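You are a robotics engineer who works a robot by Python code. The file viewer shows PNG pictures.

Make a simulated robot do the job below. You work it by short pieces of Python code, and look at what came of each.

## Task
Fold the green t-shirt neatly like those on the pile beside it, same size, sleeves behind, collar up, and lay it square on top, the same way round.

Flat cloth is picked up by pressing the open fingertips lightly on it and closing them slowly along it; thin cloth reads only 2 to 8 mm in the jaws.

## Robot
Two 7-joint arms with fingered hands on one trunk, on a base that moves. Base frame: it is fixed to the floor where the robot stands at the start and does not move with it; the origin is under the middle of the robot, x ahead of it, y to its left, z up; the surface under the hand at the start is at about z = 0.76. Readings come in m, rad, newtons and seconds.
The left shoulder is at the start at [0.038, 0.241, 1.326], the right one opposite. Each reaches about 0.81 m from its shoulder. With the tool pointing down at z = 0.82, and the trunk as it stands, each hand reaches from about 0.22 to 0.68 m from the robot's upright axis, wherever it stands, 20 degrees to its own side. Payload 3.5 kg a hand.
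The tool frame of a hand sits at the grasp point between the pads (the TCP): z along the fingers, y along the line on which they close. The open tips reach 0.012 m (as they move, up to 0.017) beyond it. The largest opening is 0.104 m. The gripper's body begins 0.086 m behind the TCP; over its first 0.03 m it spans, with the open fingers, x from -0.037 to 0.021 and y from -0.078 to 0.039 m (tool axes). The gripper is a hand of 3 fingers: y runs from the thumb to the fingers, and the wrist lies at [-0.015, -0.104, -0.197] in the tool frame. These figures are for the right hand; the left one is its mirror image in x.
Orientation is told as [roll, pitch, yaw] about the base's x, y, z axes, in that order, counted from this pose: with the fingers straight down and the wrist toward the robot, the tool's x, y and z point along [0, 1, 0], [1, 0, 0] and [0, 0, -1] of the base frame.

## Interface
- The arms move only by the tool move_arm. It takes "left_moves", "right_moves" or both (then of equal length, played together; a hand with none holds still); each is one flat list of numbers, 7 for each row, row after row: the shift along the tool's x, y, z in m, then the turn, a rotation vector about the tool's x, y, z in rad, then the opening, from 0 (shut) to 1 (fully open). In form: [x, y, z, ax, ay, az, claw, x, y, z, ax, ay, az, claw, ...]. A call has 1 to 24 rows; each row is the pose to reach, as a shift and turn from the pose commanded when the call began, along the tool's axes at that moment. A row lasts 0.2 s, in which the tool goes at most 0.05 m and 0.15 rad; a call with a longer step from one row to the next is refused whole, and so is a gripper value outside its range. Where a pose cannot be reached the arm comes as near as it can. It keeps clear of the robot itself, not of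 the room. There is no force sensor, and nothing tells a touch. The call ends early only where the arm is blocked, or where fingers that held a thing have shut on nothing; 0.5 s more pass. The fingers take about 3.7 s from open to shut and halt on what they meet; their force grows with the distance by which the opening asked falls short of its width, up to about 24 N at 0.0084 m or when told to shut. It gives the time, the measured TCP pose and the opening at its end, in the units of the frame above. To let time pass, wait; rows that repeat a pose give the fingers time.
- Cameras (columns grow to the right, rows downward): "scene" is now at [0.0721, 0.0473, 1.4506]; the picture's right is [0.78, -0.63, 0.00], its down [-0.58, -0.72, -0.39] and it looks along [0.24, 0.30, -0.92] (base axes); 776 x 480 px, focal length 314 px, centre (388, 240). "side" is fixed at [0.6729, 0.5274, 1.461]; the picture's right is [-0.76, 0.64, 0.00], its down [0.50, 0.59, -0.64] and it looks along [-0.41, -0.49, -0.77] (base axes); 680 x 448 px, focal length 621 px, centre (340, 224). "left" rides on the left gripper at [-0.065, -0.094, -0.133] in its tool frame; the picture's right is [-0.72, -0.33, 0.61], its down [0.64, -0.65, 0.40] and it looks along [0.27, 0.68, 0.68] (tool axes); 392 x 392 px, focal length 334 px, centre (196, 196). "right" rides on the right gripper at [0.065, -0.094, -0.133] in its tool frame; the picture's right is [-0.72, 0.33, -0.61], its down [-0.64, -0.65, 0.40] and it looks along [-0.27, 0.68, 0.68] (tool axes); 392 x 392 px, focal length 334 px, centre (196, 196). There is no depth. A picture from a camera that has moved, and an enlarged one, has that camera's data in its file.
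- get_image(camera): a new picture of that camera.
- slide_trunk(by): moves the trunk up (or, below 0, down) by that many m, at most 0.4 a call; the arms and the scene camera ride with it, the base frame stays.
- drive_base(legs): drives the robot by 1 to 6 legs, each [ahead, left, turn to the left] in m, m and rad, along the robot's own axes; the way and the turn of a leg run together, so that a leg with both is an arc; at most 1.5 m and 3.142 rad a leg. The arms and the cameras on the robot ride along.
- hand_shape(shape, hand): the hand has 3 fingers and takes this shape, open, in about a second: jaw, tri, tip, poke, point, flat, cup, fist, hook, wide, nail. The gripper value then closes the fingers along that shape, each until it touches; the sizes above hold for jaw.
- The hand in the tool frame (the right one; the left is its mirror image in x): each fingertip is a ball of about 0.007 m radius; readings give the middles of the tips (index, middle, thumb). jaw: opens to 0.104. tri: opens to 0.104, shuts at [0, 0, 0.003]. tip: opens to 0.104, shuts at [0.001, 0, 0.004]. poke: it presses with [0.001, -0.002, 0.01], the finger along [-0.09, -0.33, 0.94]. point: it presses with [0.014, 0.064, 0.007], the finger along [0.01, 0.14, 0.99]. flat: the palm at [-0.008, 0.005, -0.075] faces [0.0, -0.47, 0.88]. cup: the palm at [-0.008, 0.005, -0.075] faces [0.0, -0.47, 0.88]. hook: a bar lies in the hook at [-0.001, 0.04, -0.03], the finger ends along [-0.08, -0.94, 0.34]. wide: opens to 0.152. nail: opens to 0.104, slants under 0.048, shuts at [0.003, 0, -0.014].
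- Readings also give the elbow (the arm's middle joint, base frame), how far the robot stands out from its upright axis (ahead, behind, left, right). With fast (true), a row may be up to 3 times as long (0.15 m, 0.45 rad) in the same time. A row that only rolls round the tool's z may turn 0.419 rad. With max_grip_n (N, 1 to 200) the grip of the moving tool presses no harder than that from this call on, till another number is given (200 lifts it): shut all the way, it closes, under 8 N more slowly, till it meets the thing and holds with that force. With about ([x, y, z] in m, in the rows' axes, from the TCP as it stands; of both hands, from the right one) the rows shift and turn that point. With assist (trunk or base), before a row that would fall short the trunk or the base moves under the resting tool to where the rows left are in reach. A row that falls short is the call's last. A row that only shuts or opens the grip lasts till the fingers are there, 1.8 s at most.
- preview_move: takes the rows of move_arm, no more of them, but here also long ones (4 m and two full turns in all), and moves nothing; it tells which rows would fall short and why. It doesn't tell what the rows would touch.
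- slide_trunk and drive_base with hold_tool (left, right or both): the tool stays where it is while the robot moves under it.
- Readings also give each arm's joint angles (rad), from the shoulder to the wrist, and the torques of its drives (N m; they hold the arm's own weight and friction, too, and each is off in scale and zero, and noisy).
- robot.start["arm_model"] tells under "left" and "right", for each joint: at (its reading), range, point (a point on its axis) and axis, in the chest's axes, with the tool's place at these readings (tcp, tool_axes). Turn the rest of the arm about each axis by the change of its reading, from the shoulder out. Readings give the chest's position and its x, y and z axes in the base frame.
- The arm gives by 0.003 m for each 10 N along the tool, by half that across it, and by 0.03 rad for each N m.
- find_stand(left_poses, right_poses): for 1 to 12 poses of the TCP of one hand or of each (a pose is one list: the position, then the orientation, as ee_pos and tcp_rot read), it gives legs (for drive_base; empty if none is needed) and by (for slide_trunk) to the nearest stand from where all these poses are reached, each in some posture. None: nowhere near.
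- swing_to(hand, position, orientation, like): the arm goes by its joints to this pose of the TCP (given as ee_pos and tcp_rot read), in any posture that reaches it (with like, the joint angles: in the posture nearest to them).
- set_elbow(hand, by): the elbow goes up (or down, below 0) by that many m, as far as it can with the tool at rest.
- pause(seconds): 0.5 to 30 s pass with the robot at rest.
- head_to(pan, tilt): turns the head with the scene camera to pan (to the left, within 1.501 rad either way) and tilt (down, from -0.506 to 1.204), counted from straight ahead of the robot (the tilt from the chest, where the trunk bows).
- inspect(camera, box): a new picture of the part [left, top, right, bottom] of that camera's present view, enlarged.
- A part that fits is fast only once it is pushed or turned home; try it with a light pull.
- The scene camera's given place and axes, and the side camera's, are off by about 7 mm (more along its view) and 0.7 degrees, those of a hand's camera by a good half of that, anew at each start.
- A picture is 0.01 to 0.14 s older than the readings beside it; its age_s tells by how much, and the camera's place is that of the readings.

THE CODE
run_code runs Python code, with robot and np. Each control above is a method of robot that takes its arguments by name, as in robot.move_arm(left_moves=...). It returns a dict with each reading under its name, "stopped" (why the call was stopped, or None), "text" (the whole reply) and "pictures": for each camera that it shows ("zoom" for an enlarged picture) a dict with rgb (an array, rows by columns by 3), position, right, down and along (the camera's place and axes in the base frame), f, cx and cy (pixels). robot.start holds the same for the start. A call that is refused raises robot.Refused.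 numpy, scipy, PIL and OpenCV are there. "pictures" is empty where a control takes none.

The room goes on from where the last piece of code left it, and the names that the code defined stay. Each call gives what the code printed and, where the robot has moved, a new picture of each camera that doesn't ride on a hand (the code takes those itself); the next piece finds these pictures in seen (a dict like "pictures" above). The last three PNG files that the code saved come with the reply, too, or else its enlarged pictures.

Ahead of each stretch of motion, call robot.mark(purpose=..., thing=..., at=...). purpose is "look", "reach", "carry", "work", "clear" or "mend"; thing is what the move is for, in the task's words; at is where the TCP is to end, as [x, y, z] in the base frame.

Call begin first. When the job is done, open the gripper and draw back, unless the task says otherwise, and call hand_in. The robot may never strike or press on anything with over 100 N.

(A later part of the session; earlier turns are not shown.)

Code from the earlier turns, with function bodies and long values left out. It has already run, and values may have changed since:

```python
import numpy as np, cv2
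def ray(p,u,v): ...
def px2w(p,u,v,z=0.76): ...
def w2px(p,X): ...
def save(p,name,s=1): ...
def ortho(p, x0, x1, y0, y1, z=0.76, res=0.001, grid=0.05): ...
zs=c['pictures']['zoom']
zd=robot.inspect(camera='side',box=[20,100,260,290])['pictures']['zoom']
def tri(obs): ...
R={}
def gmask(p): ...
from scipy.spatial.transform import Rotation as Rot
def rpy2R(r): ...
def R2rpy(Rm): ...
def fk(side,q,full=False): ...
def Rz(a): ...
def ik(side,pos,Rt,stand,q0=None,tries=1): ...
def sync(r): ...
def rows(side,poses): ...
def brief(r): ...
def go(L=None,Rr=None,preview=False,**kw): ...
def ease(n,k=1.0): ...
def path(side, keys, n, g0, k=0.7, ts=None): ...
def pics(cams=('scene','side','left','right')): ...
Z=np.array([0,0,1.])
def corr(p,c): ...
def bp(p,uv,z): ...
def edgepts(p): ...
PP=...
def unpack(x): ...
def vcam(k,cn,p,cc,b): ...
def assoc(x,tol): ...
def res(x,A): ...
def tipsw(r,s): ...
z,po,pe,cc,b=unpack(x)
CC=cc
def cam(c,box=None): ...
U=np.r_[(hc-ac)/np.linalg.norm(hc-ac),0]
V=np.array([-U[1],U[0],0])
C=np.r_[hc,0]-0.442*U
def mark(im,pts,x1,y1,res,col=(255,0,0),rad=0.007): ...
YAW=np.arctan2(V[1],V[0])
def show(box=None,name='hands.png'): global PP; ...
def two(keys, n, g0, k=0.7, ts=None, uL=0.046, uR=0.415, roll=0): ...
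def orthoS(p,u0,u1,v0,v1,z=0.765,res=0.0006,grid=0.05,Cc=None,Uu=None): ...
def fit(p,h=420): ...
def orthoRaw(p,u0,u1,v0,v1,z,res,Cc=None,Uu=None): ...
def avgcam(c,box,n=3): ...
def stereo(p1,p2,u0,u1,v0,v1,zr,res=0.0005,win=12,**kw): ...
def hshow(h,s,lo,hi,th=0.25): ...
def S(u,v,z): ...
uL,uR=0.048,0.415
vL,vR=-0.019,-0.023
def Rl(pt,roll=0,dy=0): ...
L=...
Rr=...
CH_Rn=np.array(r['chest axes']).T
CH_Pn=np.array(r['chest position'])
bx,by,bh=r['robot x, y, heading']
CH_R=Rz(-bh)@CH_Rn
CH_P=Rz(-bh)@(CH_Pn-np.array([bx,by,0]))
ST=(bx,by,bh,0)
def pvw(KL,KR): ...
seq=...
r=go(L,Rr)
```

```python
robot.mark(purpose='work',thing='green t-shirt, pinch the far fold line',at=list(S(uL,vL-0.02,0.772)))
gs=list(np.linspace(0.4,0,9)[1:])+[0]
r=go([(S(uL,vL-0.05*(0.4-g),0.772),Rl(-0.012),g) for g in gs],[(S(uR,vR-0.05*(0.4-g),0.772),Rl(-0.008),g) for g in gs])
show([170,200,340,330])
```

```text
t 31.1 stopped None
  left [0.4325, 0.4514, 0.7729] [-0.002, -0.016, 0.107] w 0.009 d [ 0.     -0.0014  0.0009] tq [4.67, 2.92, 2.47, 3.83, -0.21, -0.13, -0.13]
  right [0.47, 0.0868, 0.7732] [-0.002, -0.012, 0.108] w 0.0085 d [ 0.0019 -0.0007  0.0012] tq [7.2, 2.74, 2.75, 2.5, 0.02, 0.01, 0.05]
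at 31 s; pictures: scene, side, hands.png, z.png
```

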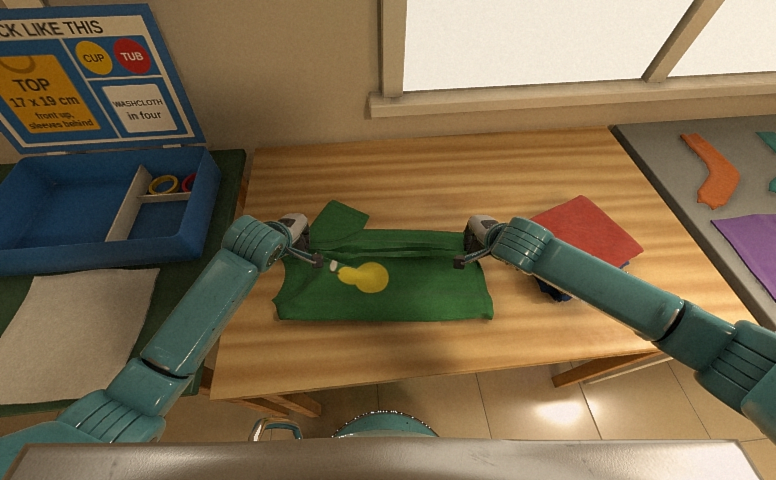

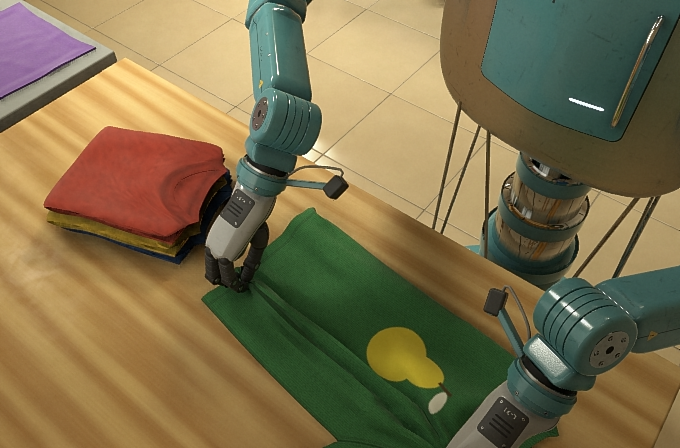

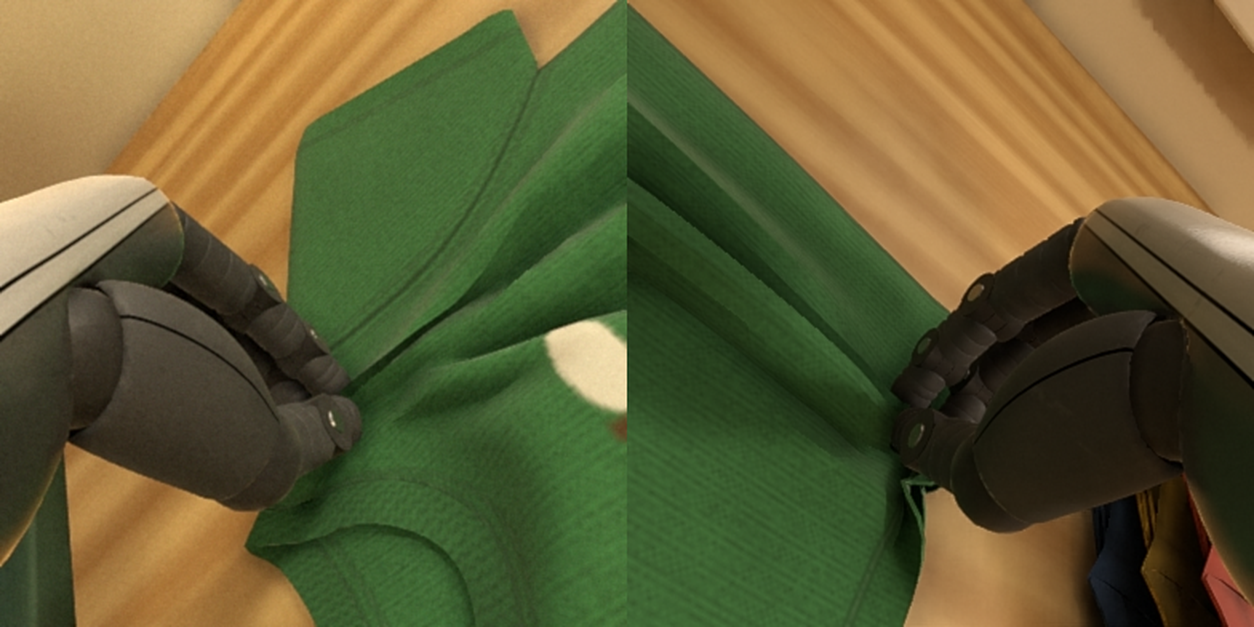

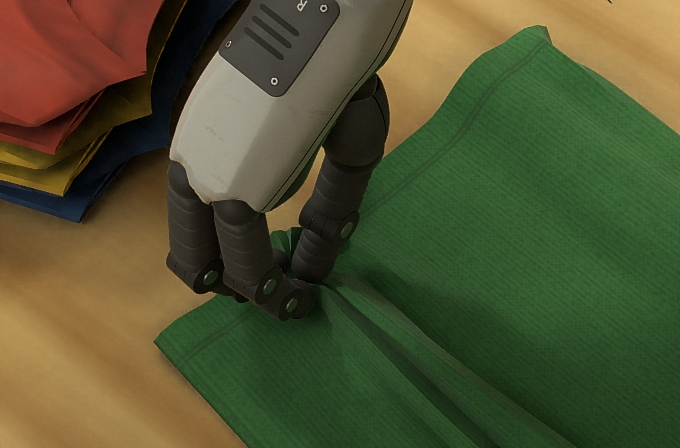

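```python
KL=[(-0.058,0.82,0.03),(-0.103,0.875,0.15),(-0.155,0.912,0.28),(-0.198,0.93,0.38)]
KR=[(-0.061,0.818,0.03),(-0.104,0.867,0.15),(-0.152,0.895,0.28),(-0.19,0.905,0.38)]
ts=[0,0.22,0.52,0.8,1]
L=path('left',[(S(uL-0.001,v,z_),Rl(pt),0) for v,z_,pt in KL],16,0,k=0.7,ts=ts)
Rr=path('right',[(S(uR+0.001,v,z_),Rl(pt),0) for v,z_,pt in KR],16,0,k=0.7,ts=ts)
robot.mark(purpose='work',thing='green t-shirt, fold the far side behind',at=list(L[-1][0]))
r=go(L,Rr)
show([250,140,660,440])
```

```text
t 35.0 stopped None
  left [0.2736, 0.4365, 0.9291] [-0.003, 0.384, 0.105] w 0.0021 d [-0.0007 -0.0001 -0.0009] tq [6.67, 4.1, 5.21, 2.48, -0.18, -0.04, -0.12]
  right [0.3227, 0.0709, 0.9042] [0.0, 0.374, 0.107] w 0.0014 d [ 0.0006  0.0002 -0.0008] tq [7.98, 4.05, 4.04, 1.58, -0.2, -0.15, 0.04]
at 36 s; pictures: scene, side, hands.png, z.png
```

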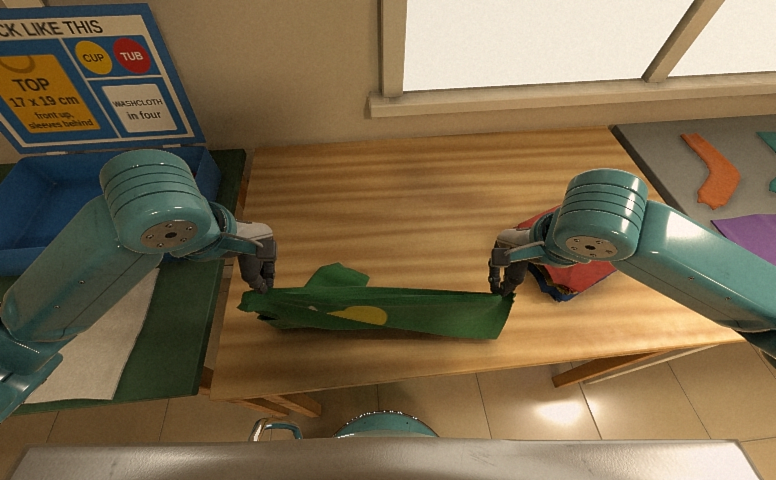

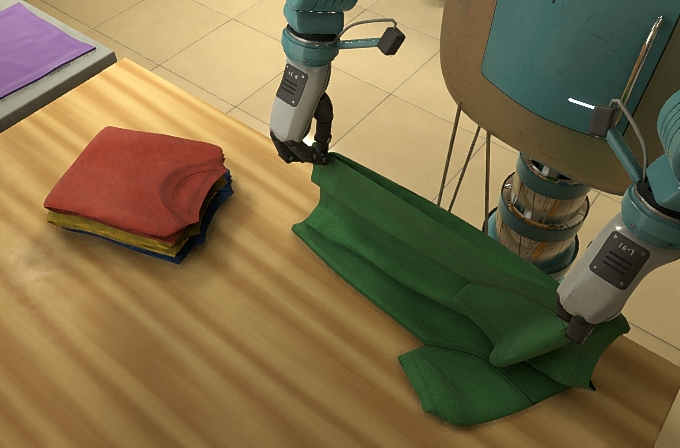

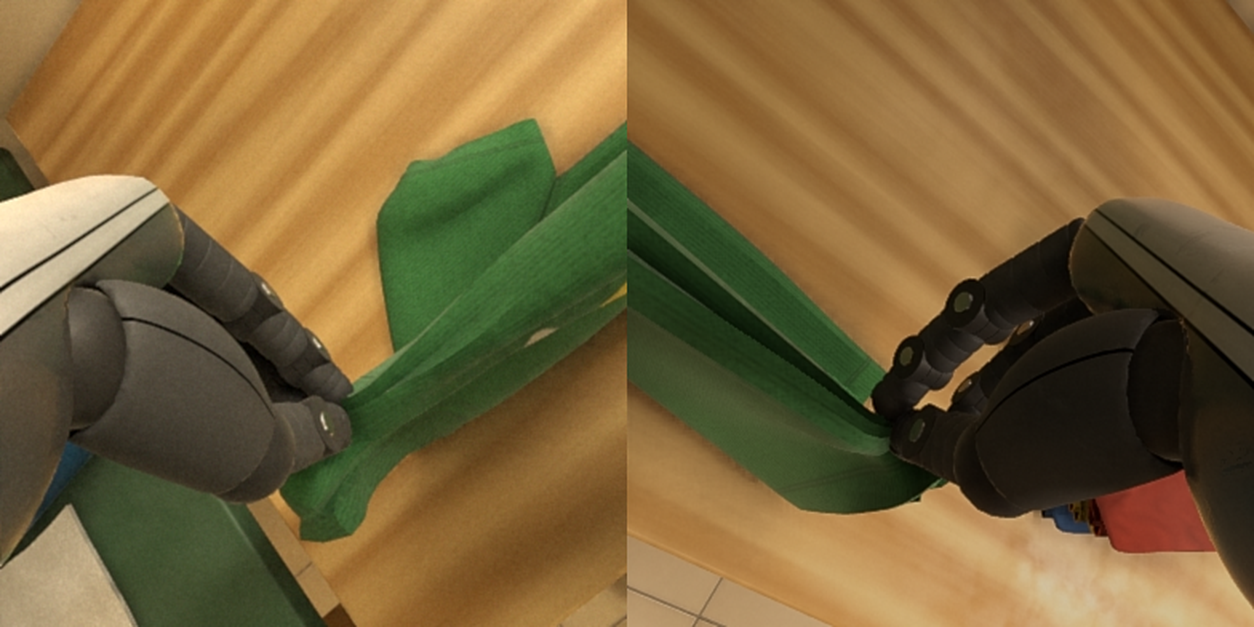

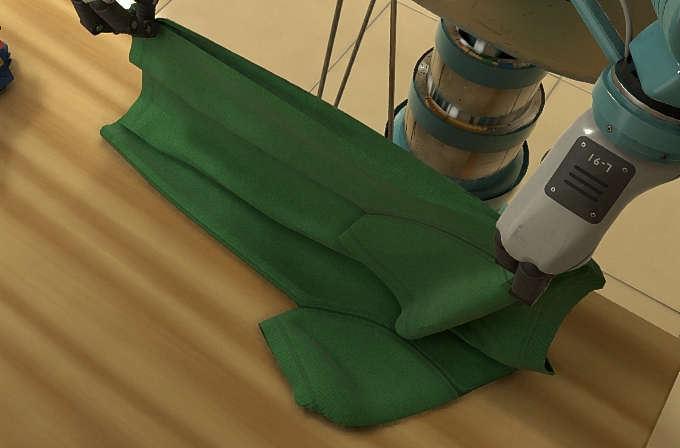

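```python
def uvz(X): return np.array([(X-C)@U,(X-C)@V,X[2]])
def onv(p,a,b,v):
    o,d=ray(p,a,b);t=(v-(o-C)@V)/(d@V);return uvz(o+t*d)
for v in(-0.21,-0.19,-0.17): print('tip',onv(PP['side'],493,366,v),'corner',onv(PP['side'],452,303,v),'hem',onv(PP['side'],311,180,v))
print('flap1 hem corner',uvz(px2w(PP['side'],292,229,0.764)),'armpit',uvz(px2w(PP['side'],424,345,0.764)),'sleeve',uvz(px2w(PP['side'],398,357,0.764)),uvz(px2w(PP['side'],440,420,0.764)))
print(r['left_fingertips'],r['right_fingertips'])
a=cam('side',[380,260,640,440]);save(fit(a,600),'a.png')
a=cam('side',[265,120,385,260]);b_=cam('scene',[460,260,540,350]);save(np.hstack([fit(a,450),fit(b_,450)]),'b.png')
a=cam('scene',[230,250,400,345]);save(fit(a,600),'c.png')
```

```text
tip [ 0.1113 -0.21    0.6891] corner [ 0.1929 -0.21    0.7591] hem [ 0.4561 -0.21    0.8053]
tip [ 0.106  -0.19    0.7252] corner [ 0.1839 -0.19    0.7919] hem [ 0.4348 -0.19    0.8359]
tip [ 0.1007 -0.17    0.7612] corner [ 0.1748 -0.17    0.8247] hem [ 0.4134 -0.17    0.8665]
flap1 hem corner [ 0.4356 -0.1489  0.764 ] armpit [ 0.1798 -0.1328  0.764 ] sleeve [ 0.1928 -0.0975  0.764 ] [ 0.1058 -0.0692  0.764 ]
[[-0.0031, 0.0087, 0.0038], [0.0115, 0.0072, 0.0037], [0.0035, -0.0016, 0.0001]] [[0.009, 0.0078, 0.0026], [-0.0119, 0.0056, 0.0032], [0.0015, -0.0019, 0.0009]]
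at 36 s; pictures: a.png, b.png, c.png
```

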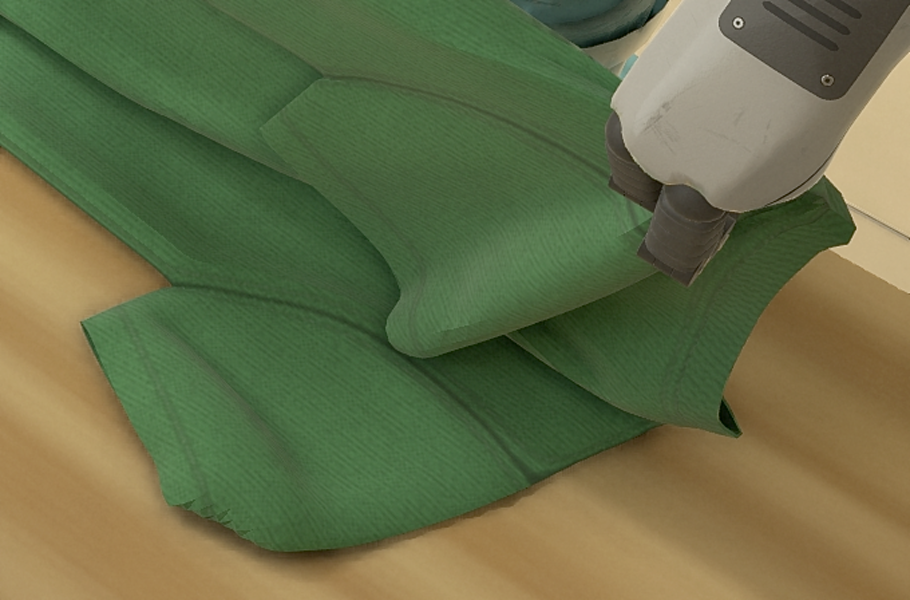

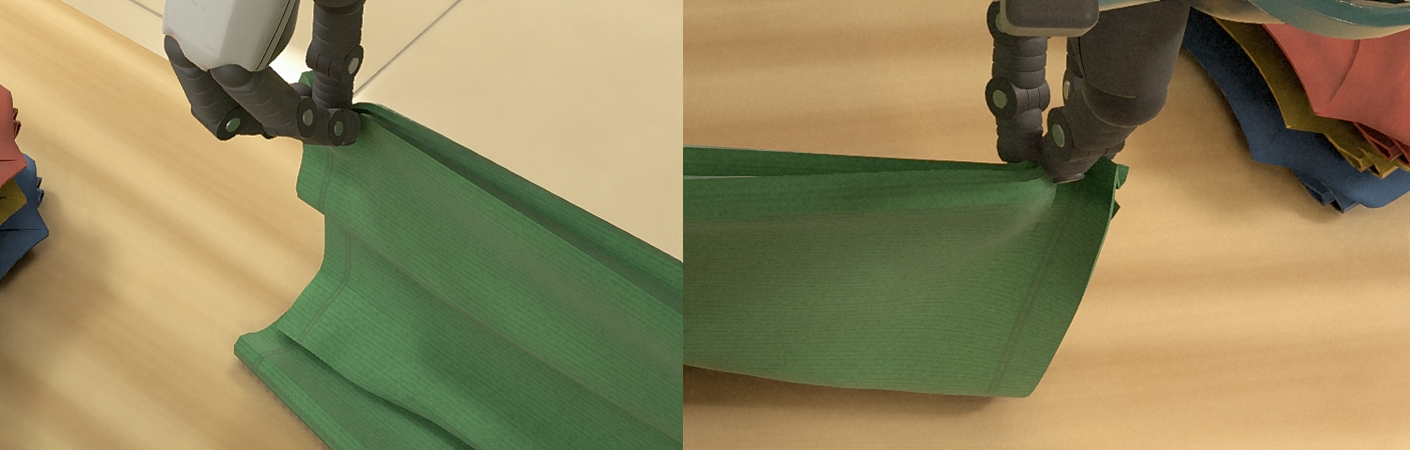

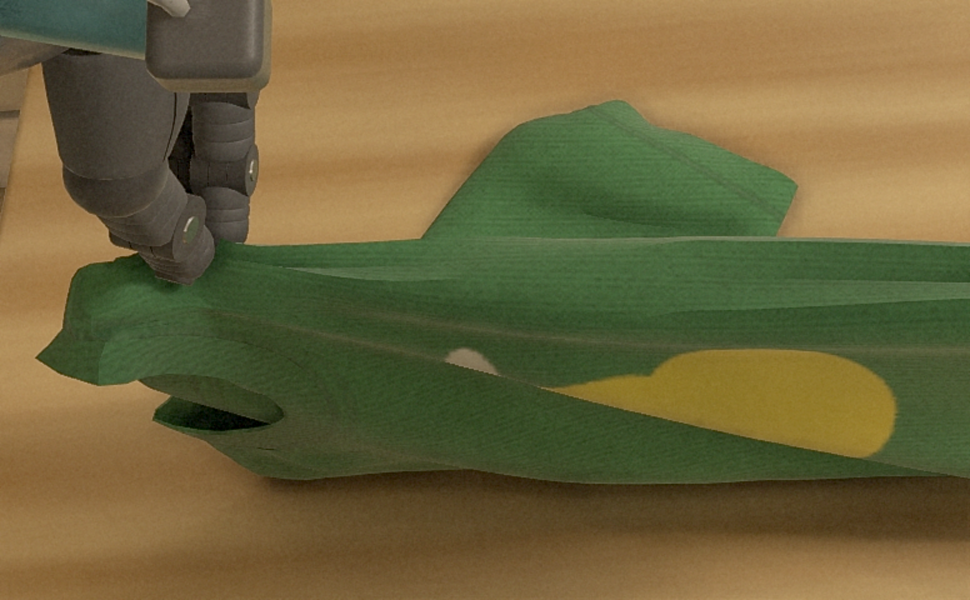

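```python
L=path('left',[(S(uL-0.001,-0.2,0.918),Rl(0.78),0)],6,0,k=0.7)
Rr=path('right',[(S(uR+0.001,-0.19,0.895),Rl(0.75),0)],6,0,k=0.7)
seq=[(-0.2,0.918,0.78),(-0.16,0.9,0.78),(-0.12,0.868,0.78),(-0.08,0.828,0.78),(-0.05,0.80,0.78),(-0.03,0.79,0.78),(0.005,0.795,0.72),(0.01,0.83,0.5)]
pv=pvw([(S(uL,v,z_),Rl(pt),0) for v,z_,pt in seq],[(S(uR,v,min(z_,0.895)),Rl(pt),0) for v,z_,pt in seq])
if 'every row is in reach' in pv['text']:
    robot.mark(purpose='work',thing='green t-shirt, fold the far side behind',at=list(S(uL,-0.03,0.79)))
    r=go(L,Rr)
    show()
    a=cam('side',[380,260,640,440]);save(fit(a,600),'a.png')
```

```text
every row is in reach
left fingertips at the last pose, as now bent (base frame): [[0.487, 0.455, 0.821], [0.485, 0.468, 0.821], [0.479, 0.46, 0.83]]
right fingertips at the last pose, as now bent (base frame): [[0.523, 0.106, 0.825], [0.527, 0.081, 0.825], [0.52, 0.094, 0.83]]
t 38.0 stopped None
  left [0.2718, 0.4361, 0.9177] [-0.007, 0.784, 0.101] w 0.0021 d [-0.0005 -0.0003 -0.0003] tq [8.7, 3.79, 5.97, 2.28, 0.15, -0.25, -0.17]
  right [0.3234, 0.0709, 0.8944] [-0.002, 0.751, 0.108] w 0.0 d [ 0.0013  0.0002 -0.0006] tq [9.9, 2.6, 4.54, 1.32, 0.03, -0.29, -0.05]
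at 38 s; pictures: scene, side, hands.png, a.png
```

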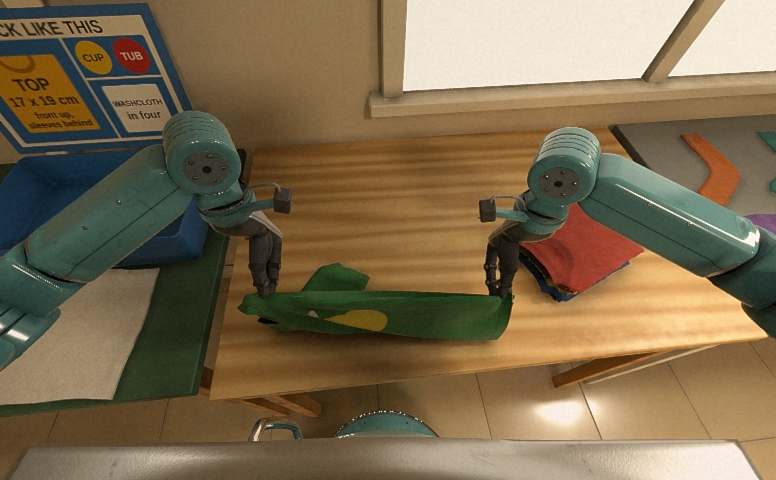

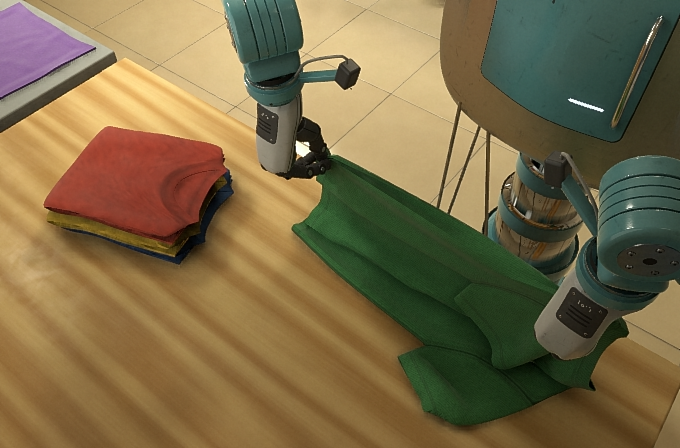

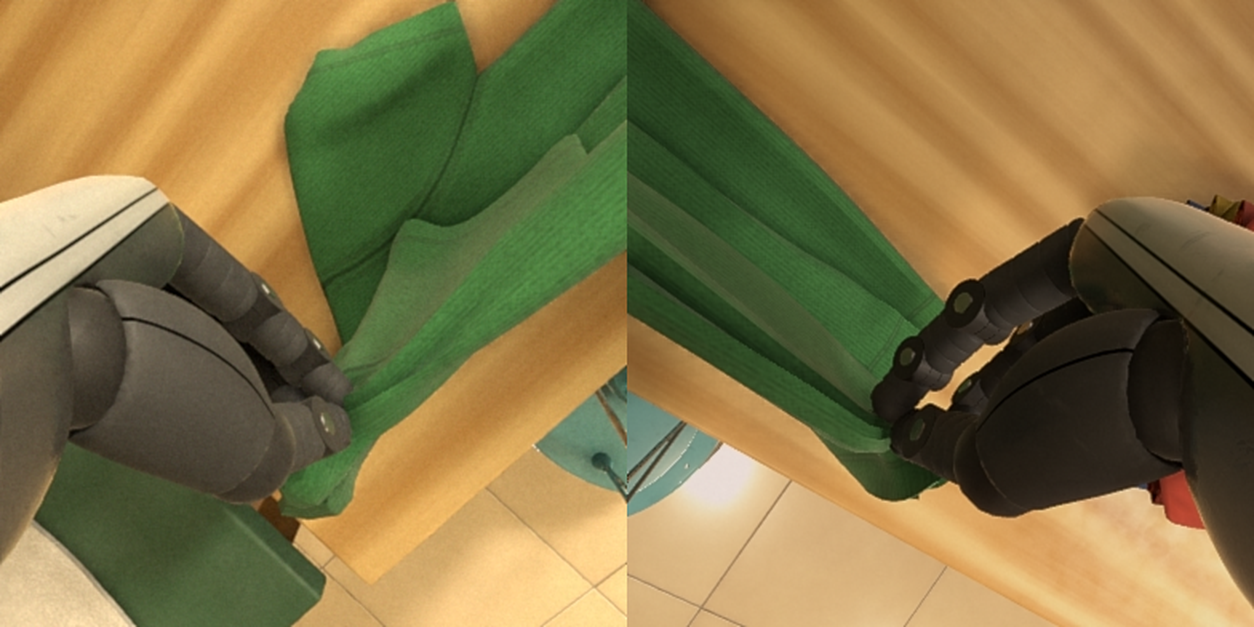

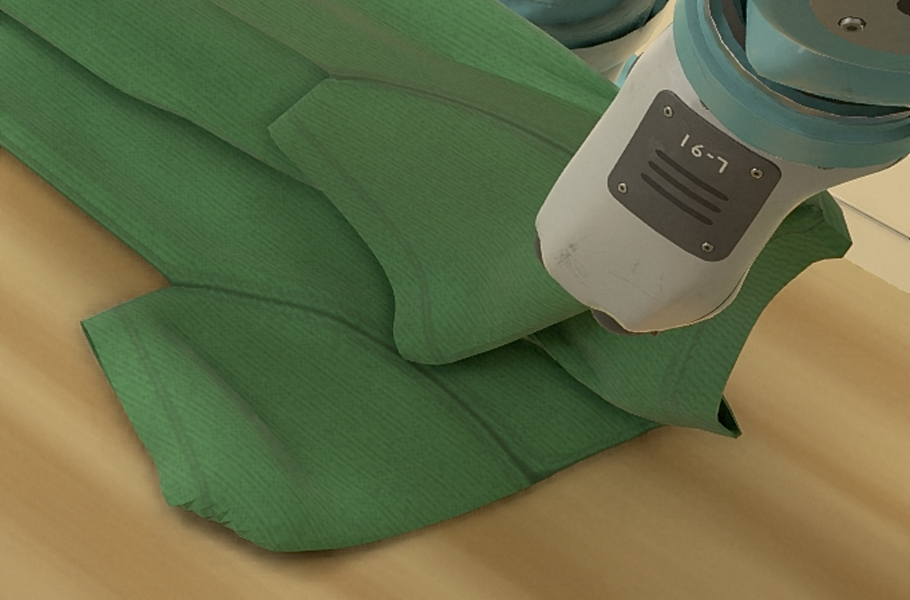

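```python
for nm,o in [('tip',[(PP['left'],257,138),(a,415,362)]),('corner',[(PP['left'],360,84),(a,269,126)]),('arm1',[(PP['left'],298,47),(a,172,285)]),('sl1',[(PP['left'],197,33),(a,170,503)])]:
    X,e=tri(o);print(nm,uvz(X),e)
print(r['left_fingertips'],r['right_fingertips'])
zs4=cam('scene',[230,250,530,355]);save(orthoS(zs4,-0.05,0.5,-0.3,0.0,z=0.775),'o1.png')
```

```text
tip [ 0.067  -0.1735  0.7386] [0.0351 0.0351]
corner [ 0.1599 -0.1887  0.8263] [0.0172 0.0172]
arm1 [ 0.1638 -0.1318  0.7376] [0.0197 0.0197]
sl1 [ 0.1037 -0.0484  0.715 ] [0.0232 0.0232]
[[-0.0031, 0.0087, 0.0038], [0.0115, 0.0072, 0.0037], [0.0035, -0.0016, 0.0001]] [[0.0117, 0.0042, 0.0036], [-0.0119, 0.0056, 0.0032], [0.0015, -0.0019, 0.0009]]
at 38 s; pictures: o1.png
```

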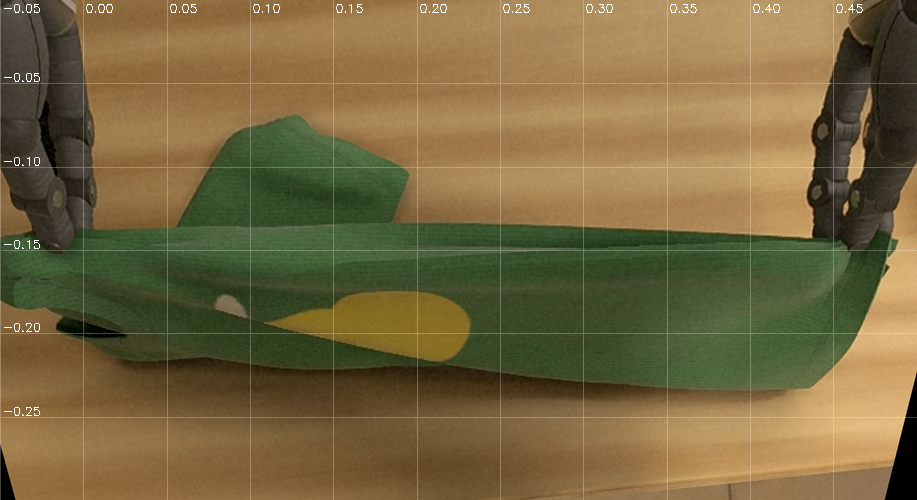

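```python
k=448/600
for nm,o in [('tip',[(PP['left'],257,138),(a,415*k,362*k)]),('corner',[(PP['left'],360,84),(a,269*k,126*k)]),('arm1',[(PP['left'],298,47),(a,172*k,285*k)]),('sl1',[(PP['left'],197,33),(a,170*k,503*k)])]:
    pass
a=cam('side',[380,260,640,440])
for nm,o in [('tip',[(PP['left'],257,138),(a,415*k,362*k)]),('corner',[(PP['left'],360,84),(a,269*k,126*k)]),('arm1',[(PP['left'],298,47),(a,172*k,285*k)]),('sl1',[(PP['left'],197,33),(a,170*k,503*k)])]:
    X,e=tri(o);print(nm,uvz(X),e)
save(fit(a,100),'a.png')
```

```text
tip [ 0.0984 -0.1706  0.7602] [0.0041 0.0041]
corner [ 0.1838 -0.1915  0.8026] [0.0002 0.0002]
arm1 [ 0.1791 -0.1347  0.7607] [0.0002 0.0002]
sl1 [ 0.1248 -0.0641  0.7672] [0.0004 0.0004]
at 38 s; pictures: a.png
```

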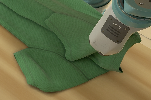

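```python
KL=[(-0.163,0.913),(-0.123,0.888),(-0.085,0.846),(-0.056,0.808),(-0.030,0.788)]
KR=[(-0.158,0.879),(-0.122,0.850),(-0.088,0.817),(-0.060,0.797),(-0.034,0.787)]
ts=[0,0.18,0.4,0.64,0.84,1]
L=path('left',[(S(uL-0.001,v,z_),Rl(0.78),0) for v,z_ in KL],16,0,k=0.5,ts=ts)
Rr=path('right',[(S(uR+0.0005,v,z_),Rl(0.75),0) for v,z_ in KR],16,0,k=0.5,ts=ts)
r=go(L,Rr)
show([190,190,600,448])
```

```text
t 42.1 stopped None
  left [0.4406, 0.4533, 0.7871] [-0.009, 0.782, 0.101] w 0.0021 d [-0.0007 -0.0015 -0.0009] tq [11.96, 2.07, 4.05, 2.38, -0.17, -0.1, -0.03]
  right [0.4782, 0.088, 0.7873] [-0.002, 0.747, 0.11] w 0.0 d [0.0011 0.     0.0003] tq [13.22, 1.63, 2.86, 1.94, -0.14, -0.07, 0.04]
at 42 s; pictures: scene, side, hands.png, z.png
```

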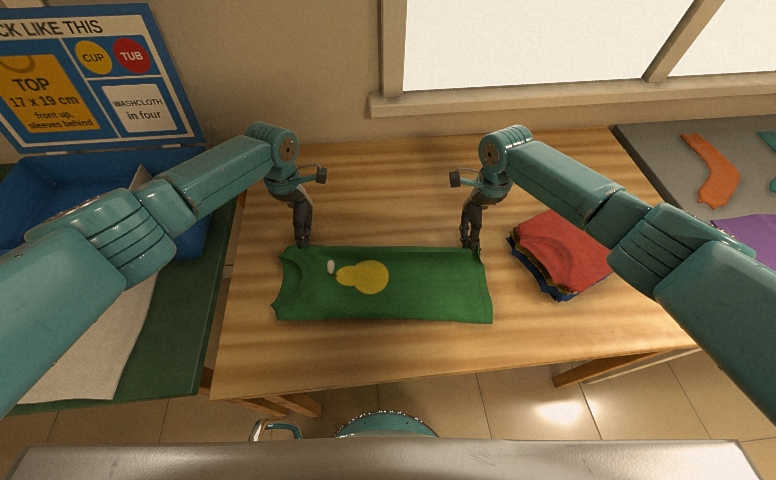

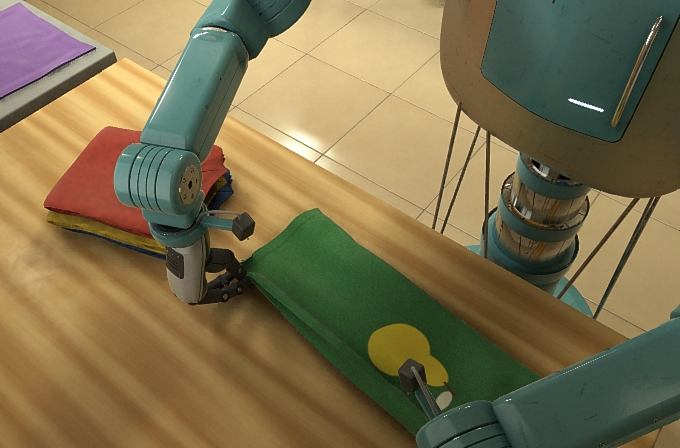

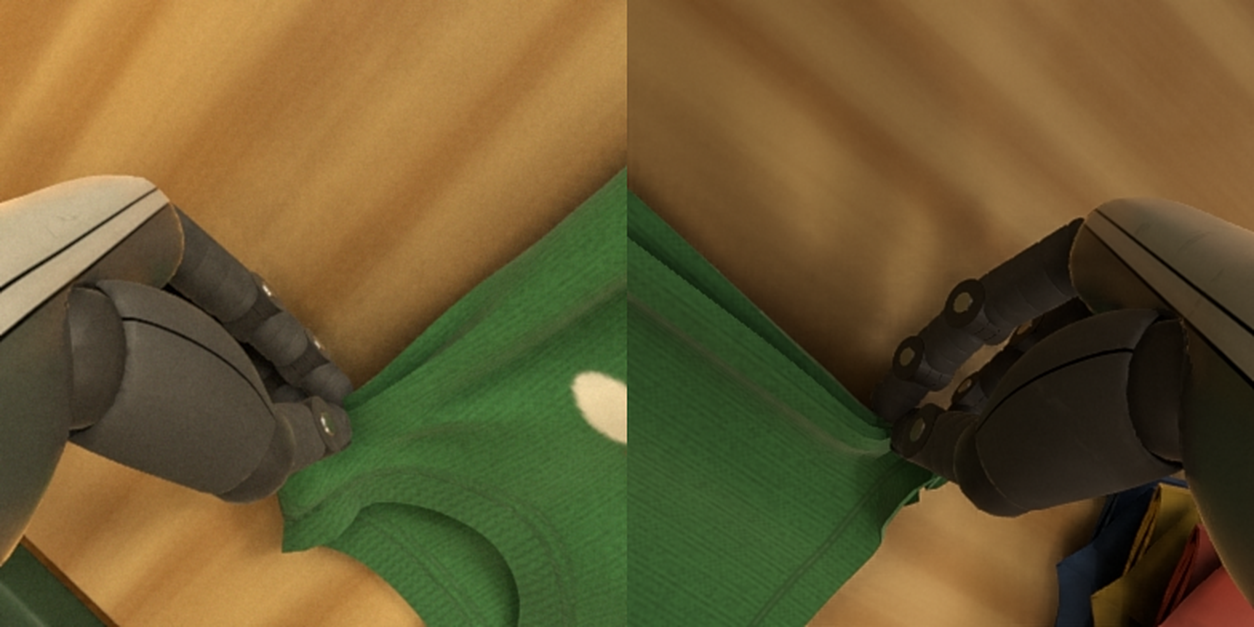

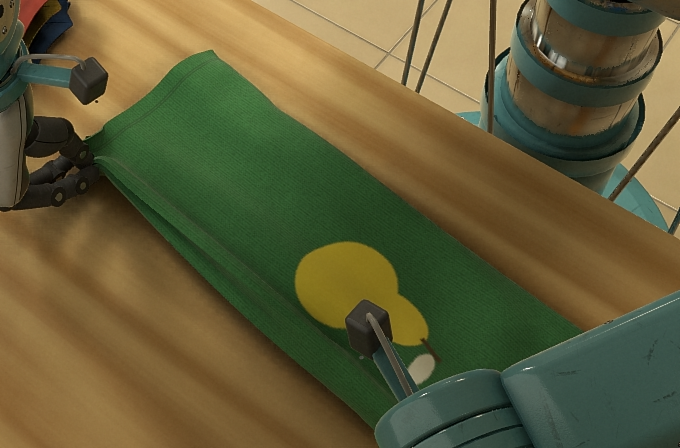

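```python
K=[(0.001,0.789,0.77,0.12),(0.004,0.791,0.76,0.24),(0.036,0.797,0.7,0.3),(0.042,0.84,0.42,0.45)]
ts=[0,0.17,0.36,0.68,1]
L=path('left',[(S(uL-0.001,-0.030+v,z_),Rl(pt),g) for v,z_,pt,g in K],12,0.02,k=0.2,ts=ts)
Rr=path('right',[(S(uR,-0.034+v,z_),Rl(pt-0.02),g) for v,z_,pt,g in K],12,0.02,k=0.2,ts=ts)
robot.mark(purpose='clear',thing='green t-shirt, far fold',at=list(L[-1][0]))
r=go(L,Rr)
show([190,190,600,448])
zs5=cam('scene',[255,215,515,340]);save(orthoS(zs5,-0.05,0.5,-0.25,0.05,z=0.772),'o1.png')
```

```text
t 44.9 stopped None
  left [0.4824, 0.4587, 0.8383] [0.002, 0.421, 0.107] w 0.045 d [-0.0007 -0.0006 -0.0017] tq [11.65, 1.27, 6.79, 2.33, -0.01, 0.13, -0.09]
  right [0.52, 0.0932, 0.84] [-0.005, 0.393, 0.108] w 0.0451 d [0.0012 0.0002 0.    ] tq [12.82, 1.5, 4.29, 1.62, -0.02, 0.11, 0.02]
at 45 s; pictures: scene, side, hands.png, z.png, o1.png
```

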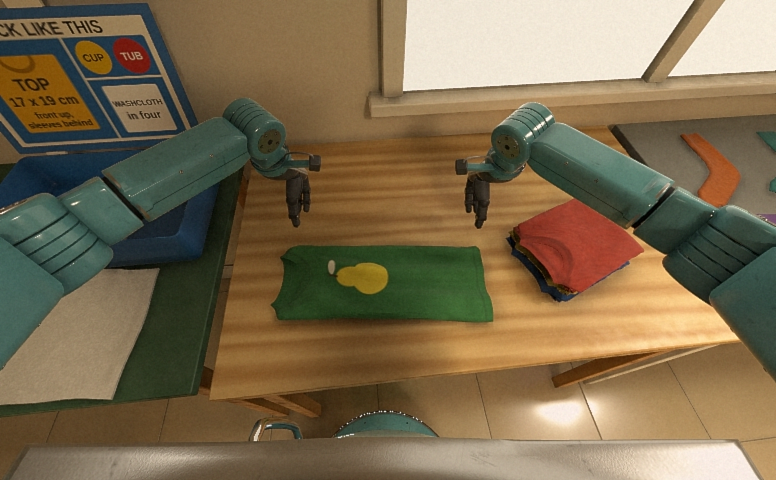

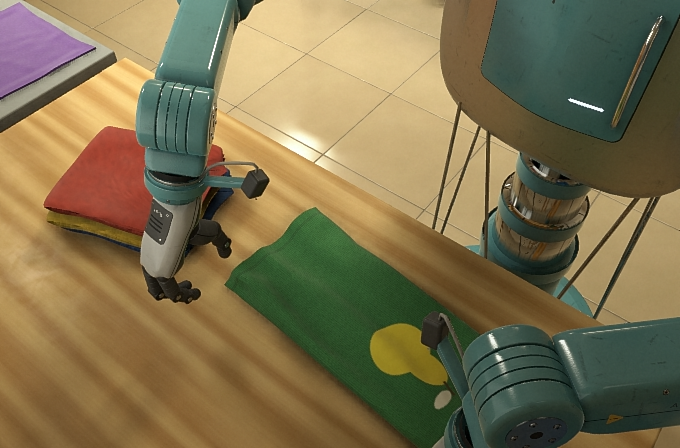

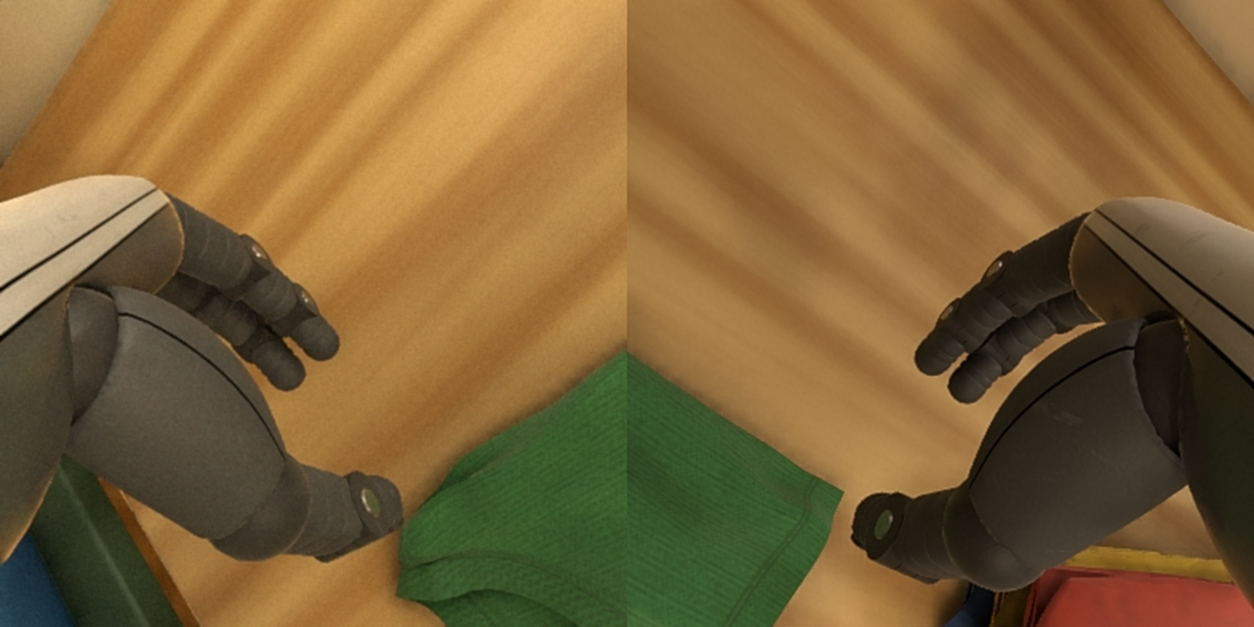

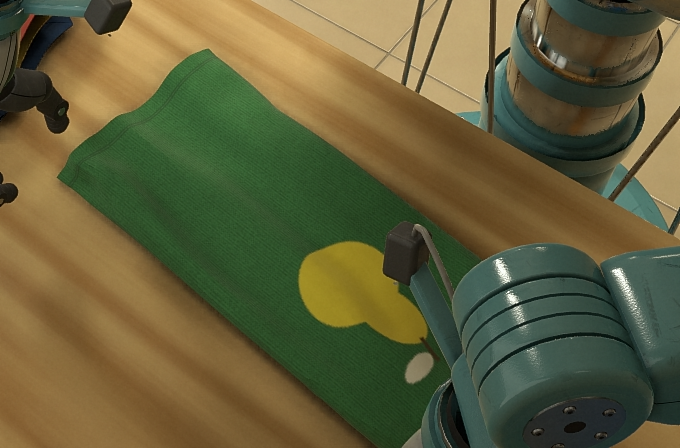

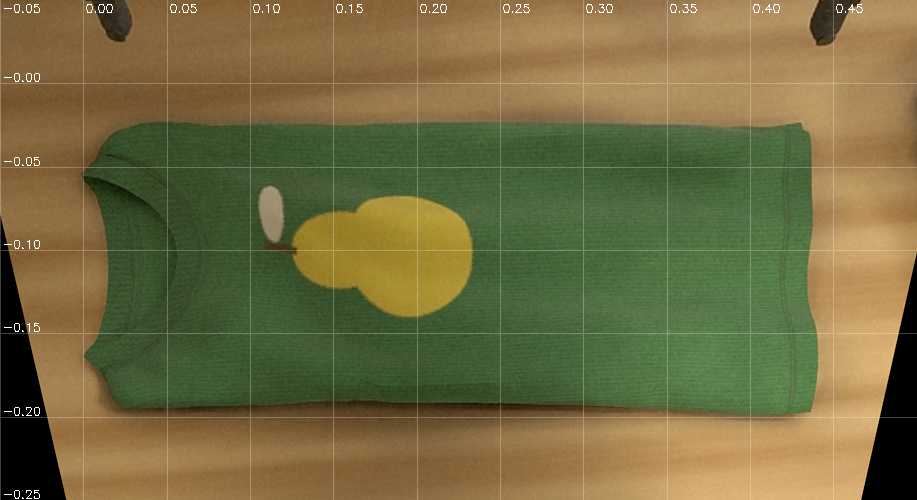

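```python
p1=avgcam('scene',[265,225,505,335]);p2=avgcam('side',[200,195,500,448])
h,s_=stereo(p1,p2,-0.03,0.47,-0.22,0.0,np.arange(0.755,0.80,0.0007),win=10)
for v in np.arange(-0.03,-0.2,-0.015): print('%.3f'%v,' '.join('%5.1f'%((h[int((0.0-v)/0.0005),int((u+0.03)/0.0005)]-0.76)*1000) if s_[int((0.0-v)/0.0005),int((u+0.03)/0.0005)]>0.3 else '    .' for u in np.arange(0.1,0.45,0.025)))
Cp=(R['A']+R['B'])/2*np.array([1,1,0]);Up=np.array([0.565,-0.825,0]);Up/=np.linalg.norm(Up);Vp=np.array([-Up[1],Up[0],0]);YP=np.arctan2(Vp[1],Vp[0])
pa=avgcam('scene',[495,185,655,310]);pb=corr(zd,CC['side']);pc=vcam(0,'scene',zs,cc,b)
save(np.hstack([orthoS(p,-0.05,0.27,-0.13,0.13,z=0.816,res=0.0006,Cc=Cp,Uu=Up) for p in(pa,pb,pc)]),'pile.png')
h2,s2=stereo(pc,pb,-0.03,0.25,-0.11,0.11,np.arange(0.795,0.835,0.0007),win=20,Cc=Cp,Uu=Up)
for v in np.arange(0.075,-0.08,-0.025): print('%.3f'%v,' '.join('%5.1f'%((h2[int((0.11-v)/0.0005),int((u+0.03)/0.0005)]-0.76)*1000) if s2[int((0.11-v)/0.0005),int((u+0.03)/0.0005)]>0.25 else '    .' for u in np.arange(0.01,0.22,0.025)))
def Rh(side,lean,yaw):
    # lean: hand's top tips toward +u ; yaw: heading of v
    Vv=np.array([np.cos(yaw),np.sin(yaw),0]);Rb=rpy2R([0,0,yaw+(-np.pi/2 if side=='left' else np.pi/2)])
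    return Rot.from_rotvec(Vv*lean).as_matrix()@Rb
print(Rh('left',0.5,YAW)[:,2],U)
def SP(s,v,z): return Cp+s*Up+v*Vp+z*Z
for farhand in ['left','right']:
    print('far hand',farhand)
    for s_ in['left','right']:
        sg=1 if s_==farhand else -1
        for z_ in(0.775,1.0):
            q,e,er,mg,el=ik(s_,S(0.218,-0.108+sg*0.062,z_),Rh(s_,0,YAW),ST,q0=r[s_+'_joint angles'],tries=2);print(' pick',s_,z_,np.round(q,2),round(e,4),round(er,3),round(mg,2),el)
    for st in[(0.05,-0.25,0.25,0),(0.06,-0.33,0.45,0),(0.08,-0.42,0.6,0)]:
        out=[]
        for s_ in['left','right']:
            sg=1 if s_==farhand else -1
            for s,z_,ln in[(-0.06,1.0,0),(0.095,0.955,0.45),(0.195,0.848,0.75),(0.24,0.86,0.7)]:
                q,e,er,mg,el=ik(s_,SP(s,sg*0.062,z_),Rh(s_,ln,YP),st,q0=r[s_+'_joint angles'],tries=2);out.append('%.3f/%.2f'%(e,mg))
        print(' ',st,out)
```

```text
-0.030     .     .   7.6   8.3   8.3   8.3   9.0  -2.2     .     .   7.6   5.5   4.1  19.5
-0.045     .  17.4     .     .     .     .  34.2     .     .     .     .  -3.6     .  16.7
-0.060     .  24.4     .     .  11.1   8.3   9.0   9.0   9.0  32.8     .     .     .  16.0
-0.075  25.8  25.8  24.4     .  10.4  13.9     .     .     .     .  34.2     .     .   9.0
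-0.090     .  23.0  24.4  23.0     .  16.7  -0.1  17.4   9.0  -2.9  -0.1  -3.6  -3.6  12.5
-0.105     .  18.8     .  15.3     .   9.7     .     .     .     .     .     .     .     .
-0.120     .  13.2  13.2     .     .   9.0   9.0   8.3   8.3  32.1  33.5  35.6  30.0   0.6
-0.135     .     .     .     .  13.9  11.8     .     .     .     .     .     .     .     .
-0.150     .     .     .     .  13.9  15.3  17.4     .     .     .     .     .     .     .
-0.165     .     .     .     .     .  15.3  17.4  18.8  20.2  20.2  -5.0     .     .  13.9
-0.180     .     .     .     .     .     .     .     .   9.0     .   3.4     .     .  13.9
-0.195     .     .  11.8     .  34.9   9.0   8.3   8.3   7.6   5.5   2.7   4.8   5.5   6.2
code20:8: RuntimeWarning: invalid value encountered in power
  im=np.clip(255*(im/255.)**0.75,0,255).astype(np.uint8);ov=im.copy()
code20:8: RuntimeWarning: invalid value encountered in cast
  im=np.clip(255*(im/255.)**0.75,0,255).astype(np.uint8);ov=im.copy()
0.075     .  51.1  52.5  53.2     .  56.7  56.7  56.0     .
0.050     .  55.3  56.0  57.4  58.1     .     .     .     .
0.025     .  55.3  56.7  58.1  58.1  58.1     .     .     .
-0.000     .     .     .     .     .     .     .     .     .
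-0.025  43.4  51.8  51.1  54.6     .     .     .     .     .
-0.050     .  51.8     .     .     .     .     .     .  39.9
-0.075  58.1     .  63.0  58.8  59.5  58.1     .  57.4     .
[-0.0518  0.4766 -0.8776] [ 0.108  -0.9942  0.    ]
far hand left
 pick left 0.775 [ 0.97  0.24 -1.17  1.08  1.42 -1.   -1.02] 0.0 0.0 0.64 [0.2185 0.5356 1.037 ]
 pick left 1.0 [ 1.41  0.41 -1.27  1.5   1.65 -1.19 -0.58] 0.0 0.0 0.81 [0.2588 0.5912 1.1571]
 pick right 0.775 [ 0.77  0.41 -1.24  1.67  1.07 -0.96 -0.55] 0.0 0.0 0.82 [ 0.2377 -0.0884  1.0032]
 pick right 1.0 [ 1.4   0.52 -1.36  2.04  1.44 -1.1  -0.1 ] 0.0 0.0 0.47 [ 0.3249 -0.1085  1.1558]
  (0.05, -0.25, 0.25, 0) ['0.000/0.63', '0.000/0.64', '0.040/0.00', '0.056/0.00', '0.000/0.41', '0.000/0.93', '0.000/0.38', '0.000/0.48']
  (0.06, -0.33, 0.45, 0) ['0.000/0.75', '0.000/0.47', '0.052/0.00', '0.067/0.00', '0.000/0.40', '0.000/0.84', '0.000/0.55', '0.000/0.75']
  (0.08, -0.42, 0.6, 0) ['0.000/0.59', '0.000/0.34', '0.055/0.00', '0.068/0.00', '0.000/0.28', '0.000/0.84', '0.000/0.70', '0.000/0.97']
far hand right
 pick left 0.775 [ 0.75  0.46 -1.22  1.69  1.1  -0.97 -0.59] 0.0 0.0 0.82 [0.1546 0.5952 1.0053]
 pick left 1.0 [ 1.39  0.58 -1.34  2.07  1.48 -1.1  -0.14] 0.0 0.0 0.44 [0.232  0.636  1.1551]
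 pick right 0.775 [ 0.98  0.19 -1.2   1.05  1.41 -0.98 -0.99] 0.0 0.0 0.59 [ 0.2844 -0.0178  1.0385]
 pick right 1.0 [ 1.42  0.36 -1.28  1.48  1.63 -1.18 -0.55] 0.0 0.0 0.77 [ 0.3371 -0.0622  1.1578]
  (0.05, -0.25, 0.25, 0) ['0.000/0.13', '0.000/0.68', '0.006/0.00', '0.025/0.00', '0.000/0.03', '0.000/0.49', '0.047/0.17', '0.049/0.16']
  (0.06, -0.33, 0.45, 0) ['0.000/0.41', '0.000/0.64', '0.010/0.00', '0.028/0.00', '0.003/0.00', '0.000/0.56', '0.028/0.17', '0.027/0.17']
  (0.08, -0.42, 0.6, 0) ['0.000/0.73', '0.000/0.67', '0.002/0.00', '0.018/0.00', '0.025/0.00', '0.000/0.53', '0.019/0.17', '0.015/0.17']
at 45 s; pictures: pile.png
```

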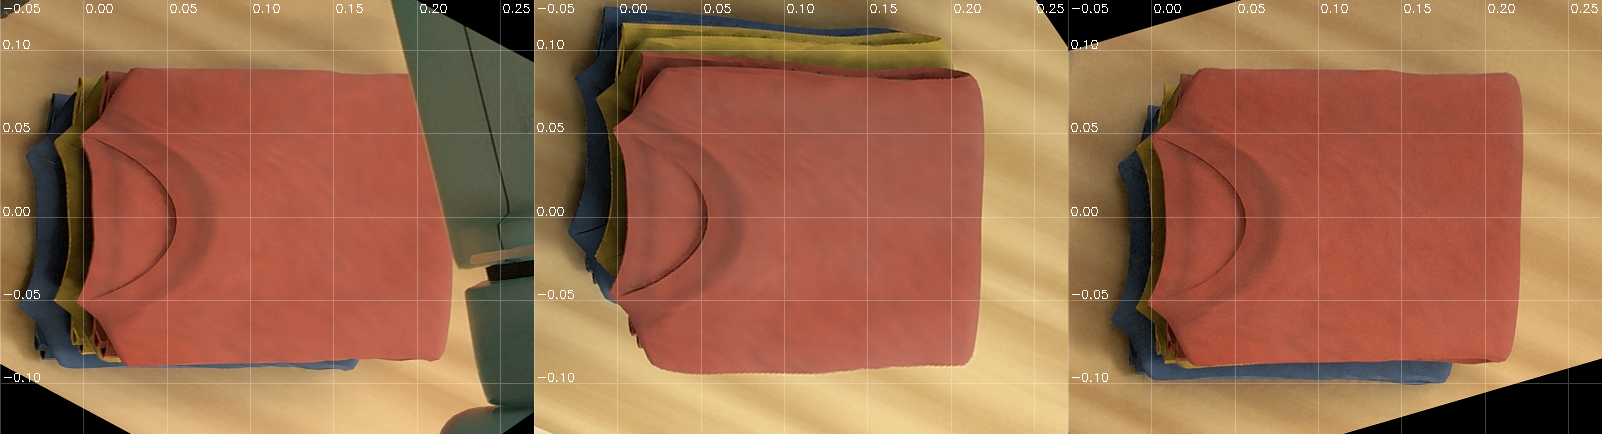

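```python
CH_R0,CH_P0=CH_R.copy(),CH_P.copy()
def setz(dz):
    global CH_R,CH_P
    CH_R=Rot.from_euler('y',-0.6*dz).as_matrix()@CH_R0;CH_P=CH_P0+np.array([-0.21*dz,0,0])
e0=np.array([0.243,0.02]);en=np.array([0.98,0.198]);et=np.array([0.198,-0.98])
import time;t0=time.time()
out=[]
for farhand in['left','right']:
  for dz in[0,-0.1,0.06]:
    setz(dz)
    for t in[0.15,0.3,0.45]:
      for hd in[0.0,0.3,0.6]:
        xy=e0-0.24*en+t*et;st=(xy[0],xy[1],hd,dz);res_=[]
        for s_ in['left','right']:
            sg=1 if s_==farhand else -1
            q=np.array([1.4,0.4,-1.3,1.5,1.6,-1.2,-0.5])
            for s,z_,ln in[(-0.05,1.0,0.1),(0.225,0.85,0.65)]:
                q,e,er,mg,el=ik(s_,SP(s,sg*0.062,z_),Rh(s_,ln,YP),st,q0=q);res_.append(mg if e<0.002 and er<0.01 else -e-0.3*er)
        out.append((min(res_),farhand,dz,t,hd,np.round(res_,2)))
setz(0)
out.sort(key=lambda o:-o[0])
for o in out[:14]:print(o)
print(time.time()-t0)
```

```text
(np.float64(-0.008689875276532689), 'left', -0.1, 0.3, 0.3, array([ 0.64, -0.01,  0.31,  0.6 ]))
(np.float64(-0.012318184111175603), 'right', -0.1, 0.3, 0.3, array([ 0.2 ,  0.26, -0.01, -0.  ]))
(np.float64(-0.013613973458598536), 'left', -0.1, 0.15, 0.0, array([ 0.34, -0.01,  0.4 ,  0.26]))
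(np.float64(-0.02666401584040854), 'left', -0.1, 0.3, 0.0, array([ 0.48,  0.54, -0.03,  0.48]))
(np.float64(-0.029250543037217535), 'left', 0, 0.3, 0.0, array([ 0.51,  0.57, -0.03, -0.02]))
(np.float64(-0.04257639662210644), 'left', -0.1, 0.45, 0.6, array([ 0.44, -0.04,  0.21,  0.84]))
(np.float64(-0.04792394258834503), 'left', 0, 0.3, 0.3, array([ 0.77, -0.05,  0.31,  0.52]))
(np.float64(-0.0510469767265804), 'right', -0.1, 0.45, 0.6, array([ 0.57,  0.26, -0.05,  0.64]))
(np.float64(-0.05359853277658255), 'left', 0, 0.15, 0.0, array([ 0.38, -0.05,  0.41, -0.03]))
(np.float64(-0.05864655851438434), 'right', -0.1, 0.3, 0.6, array([ 0.49, -0.06,  0.54,  0.51]))
(np.float64(-0.06863796624434518), 'right', 0, 0.3, 0.3, array([ 0.24,  0.17, -0.03, -0.07]))
(np.float64(-0.06872833814542086), 'right', 0, 0.45, 0.6, array([ 0.69,  0.16, -0.07, -0.03]))
(np.float64(-0.07007299391643038), 'left', 0.06, 0.3, 0.0, array([ 0.59, -0.  , -0.03, -0.07]))
(np.float64(-0.07349978361064576), 'left', -0.1, 0.45, 0.3, array([ 0.47,  0.52, -0.07,  0.57]))
10.050527811050415
at 45 s; pictures: none, as the robot has not moved
```

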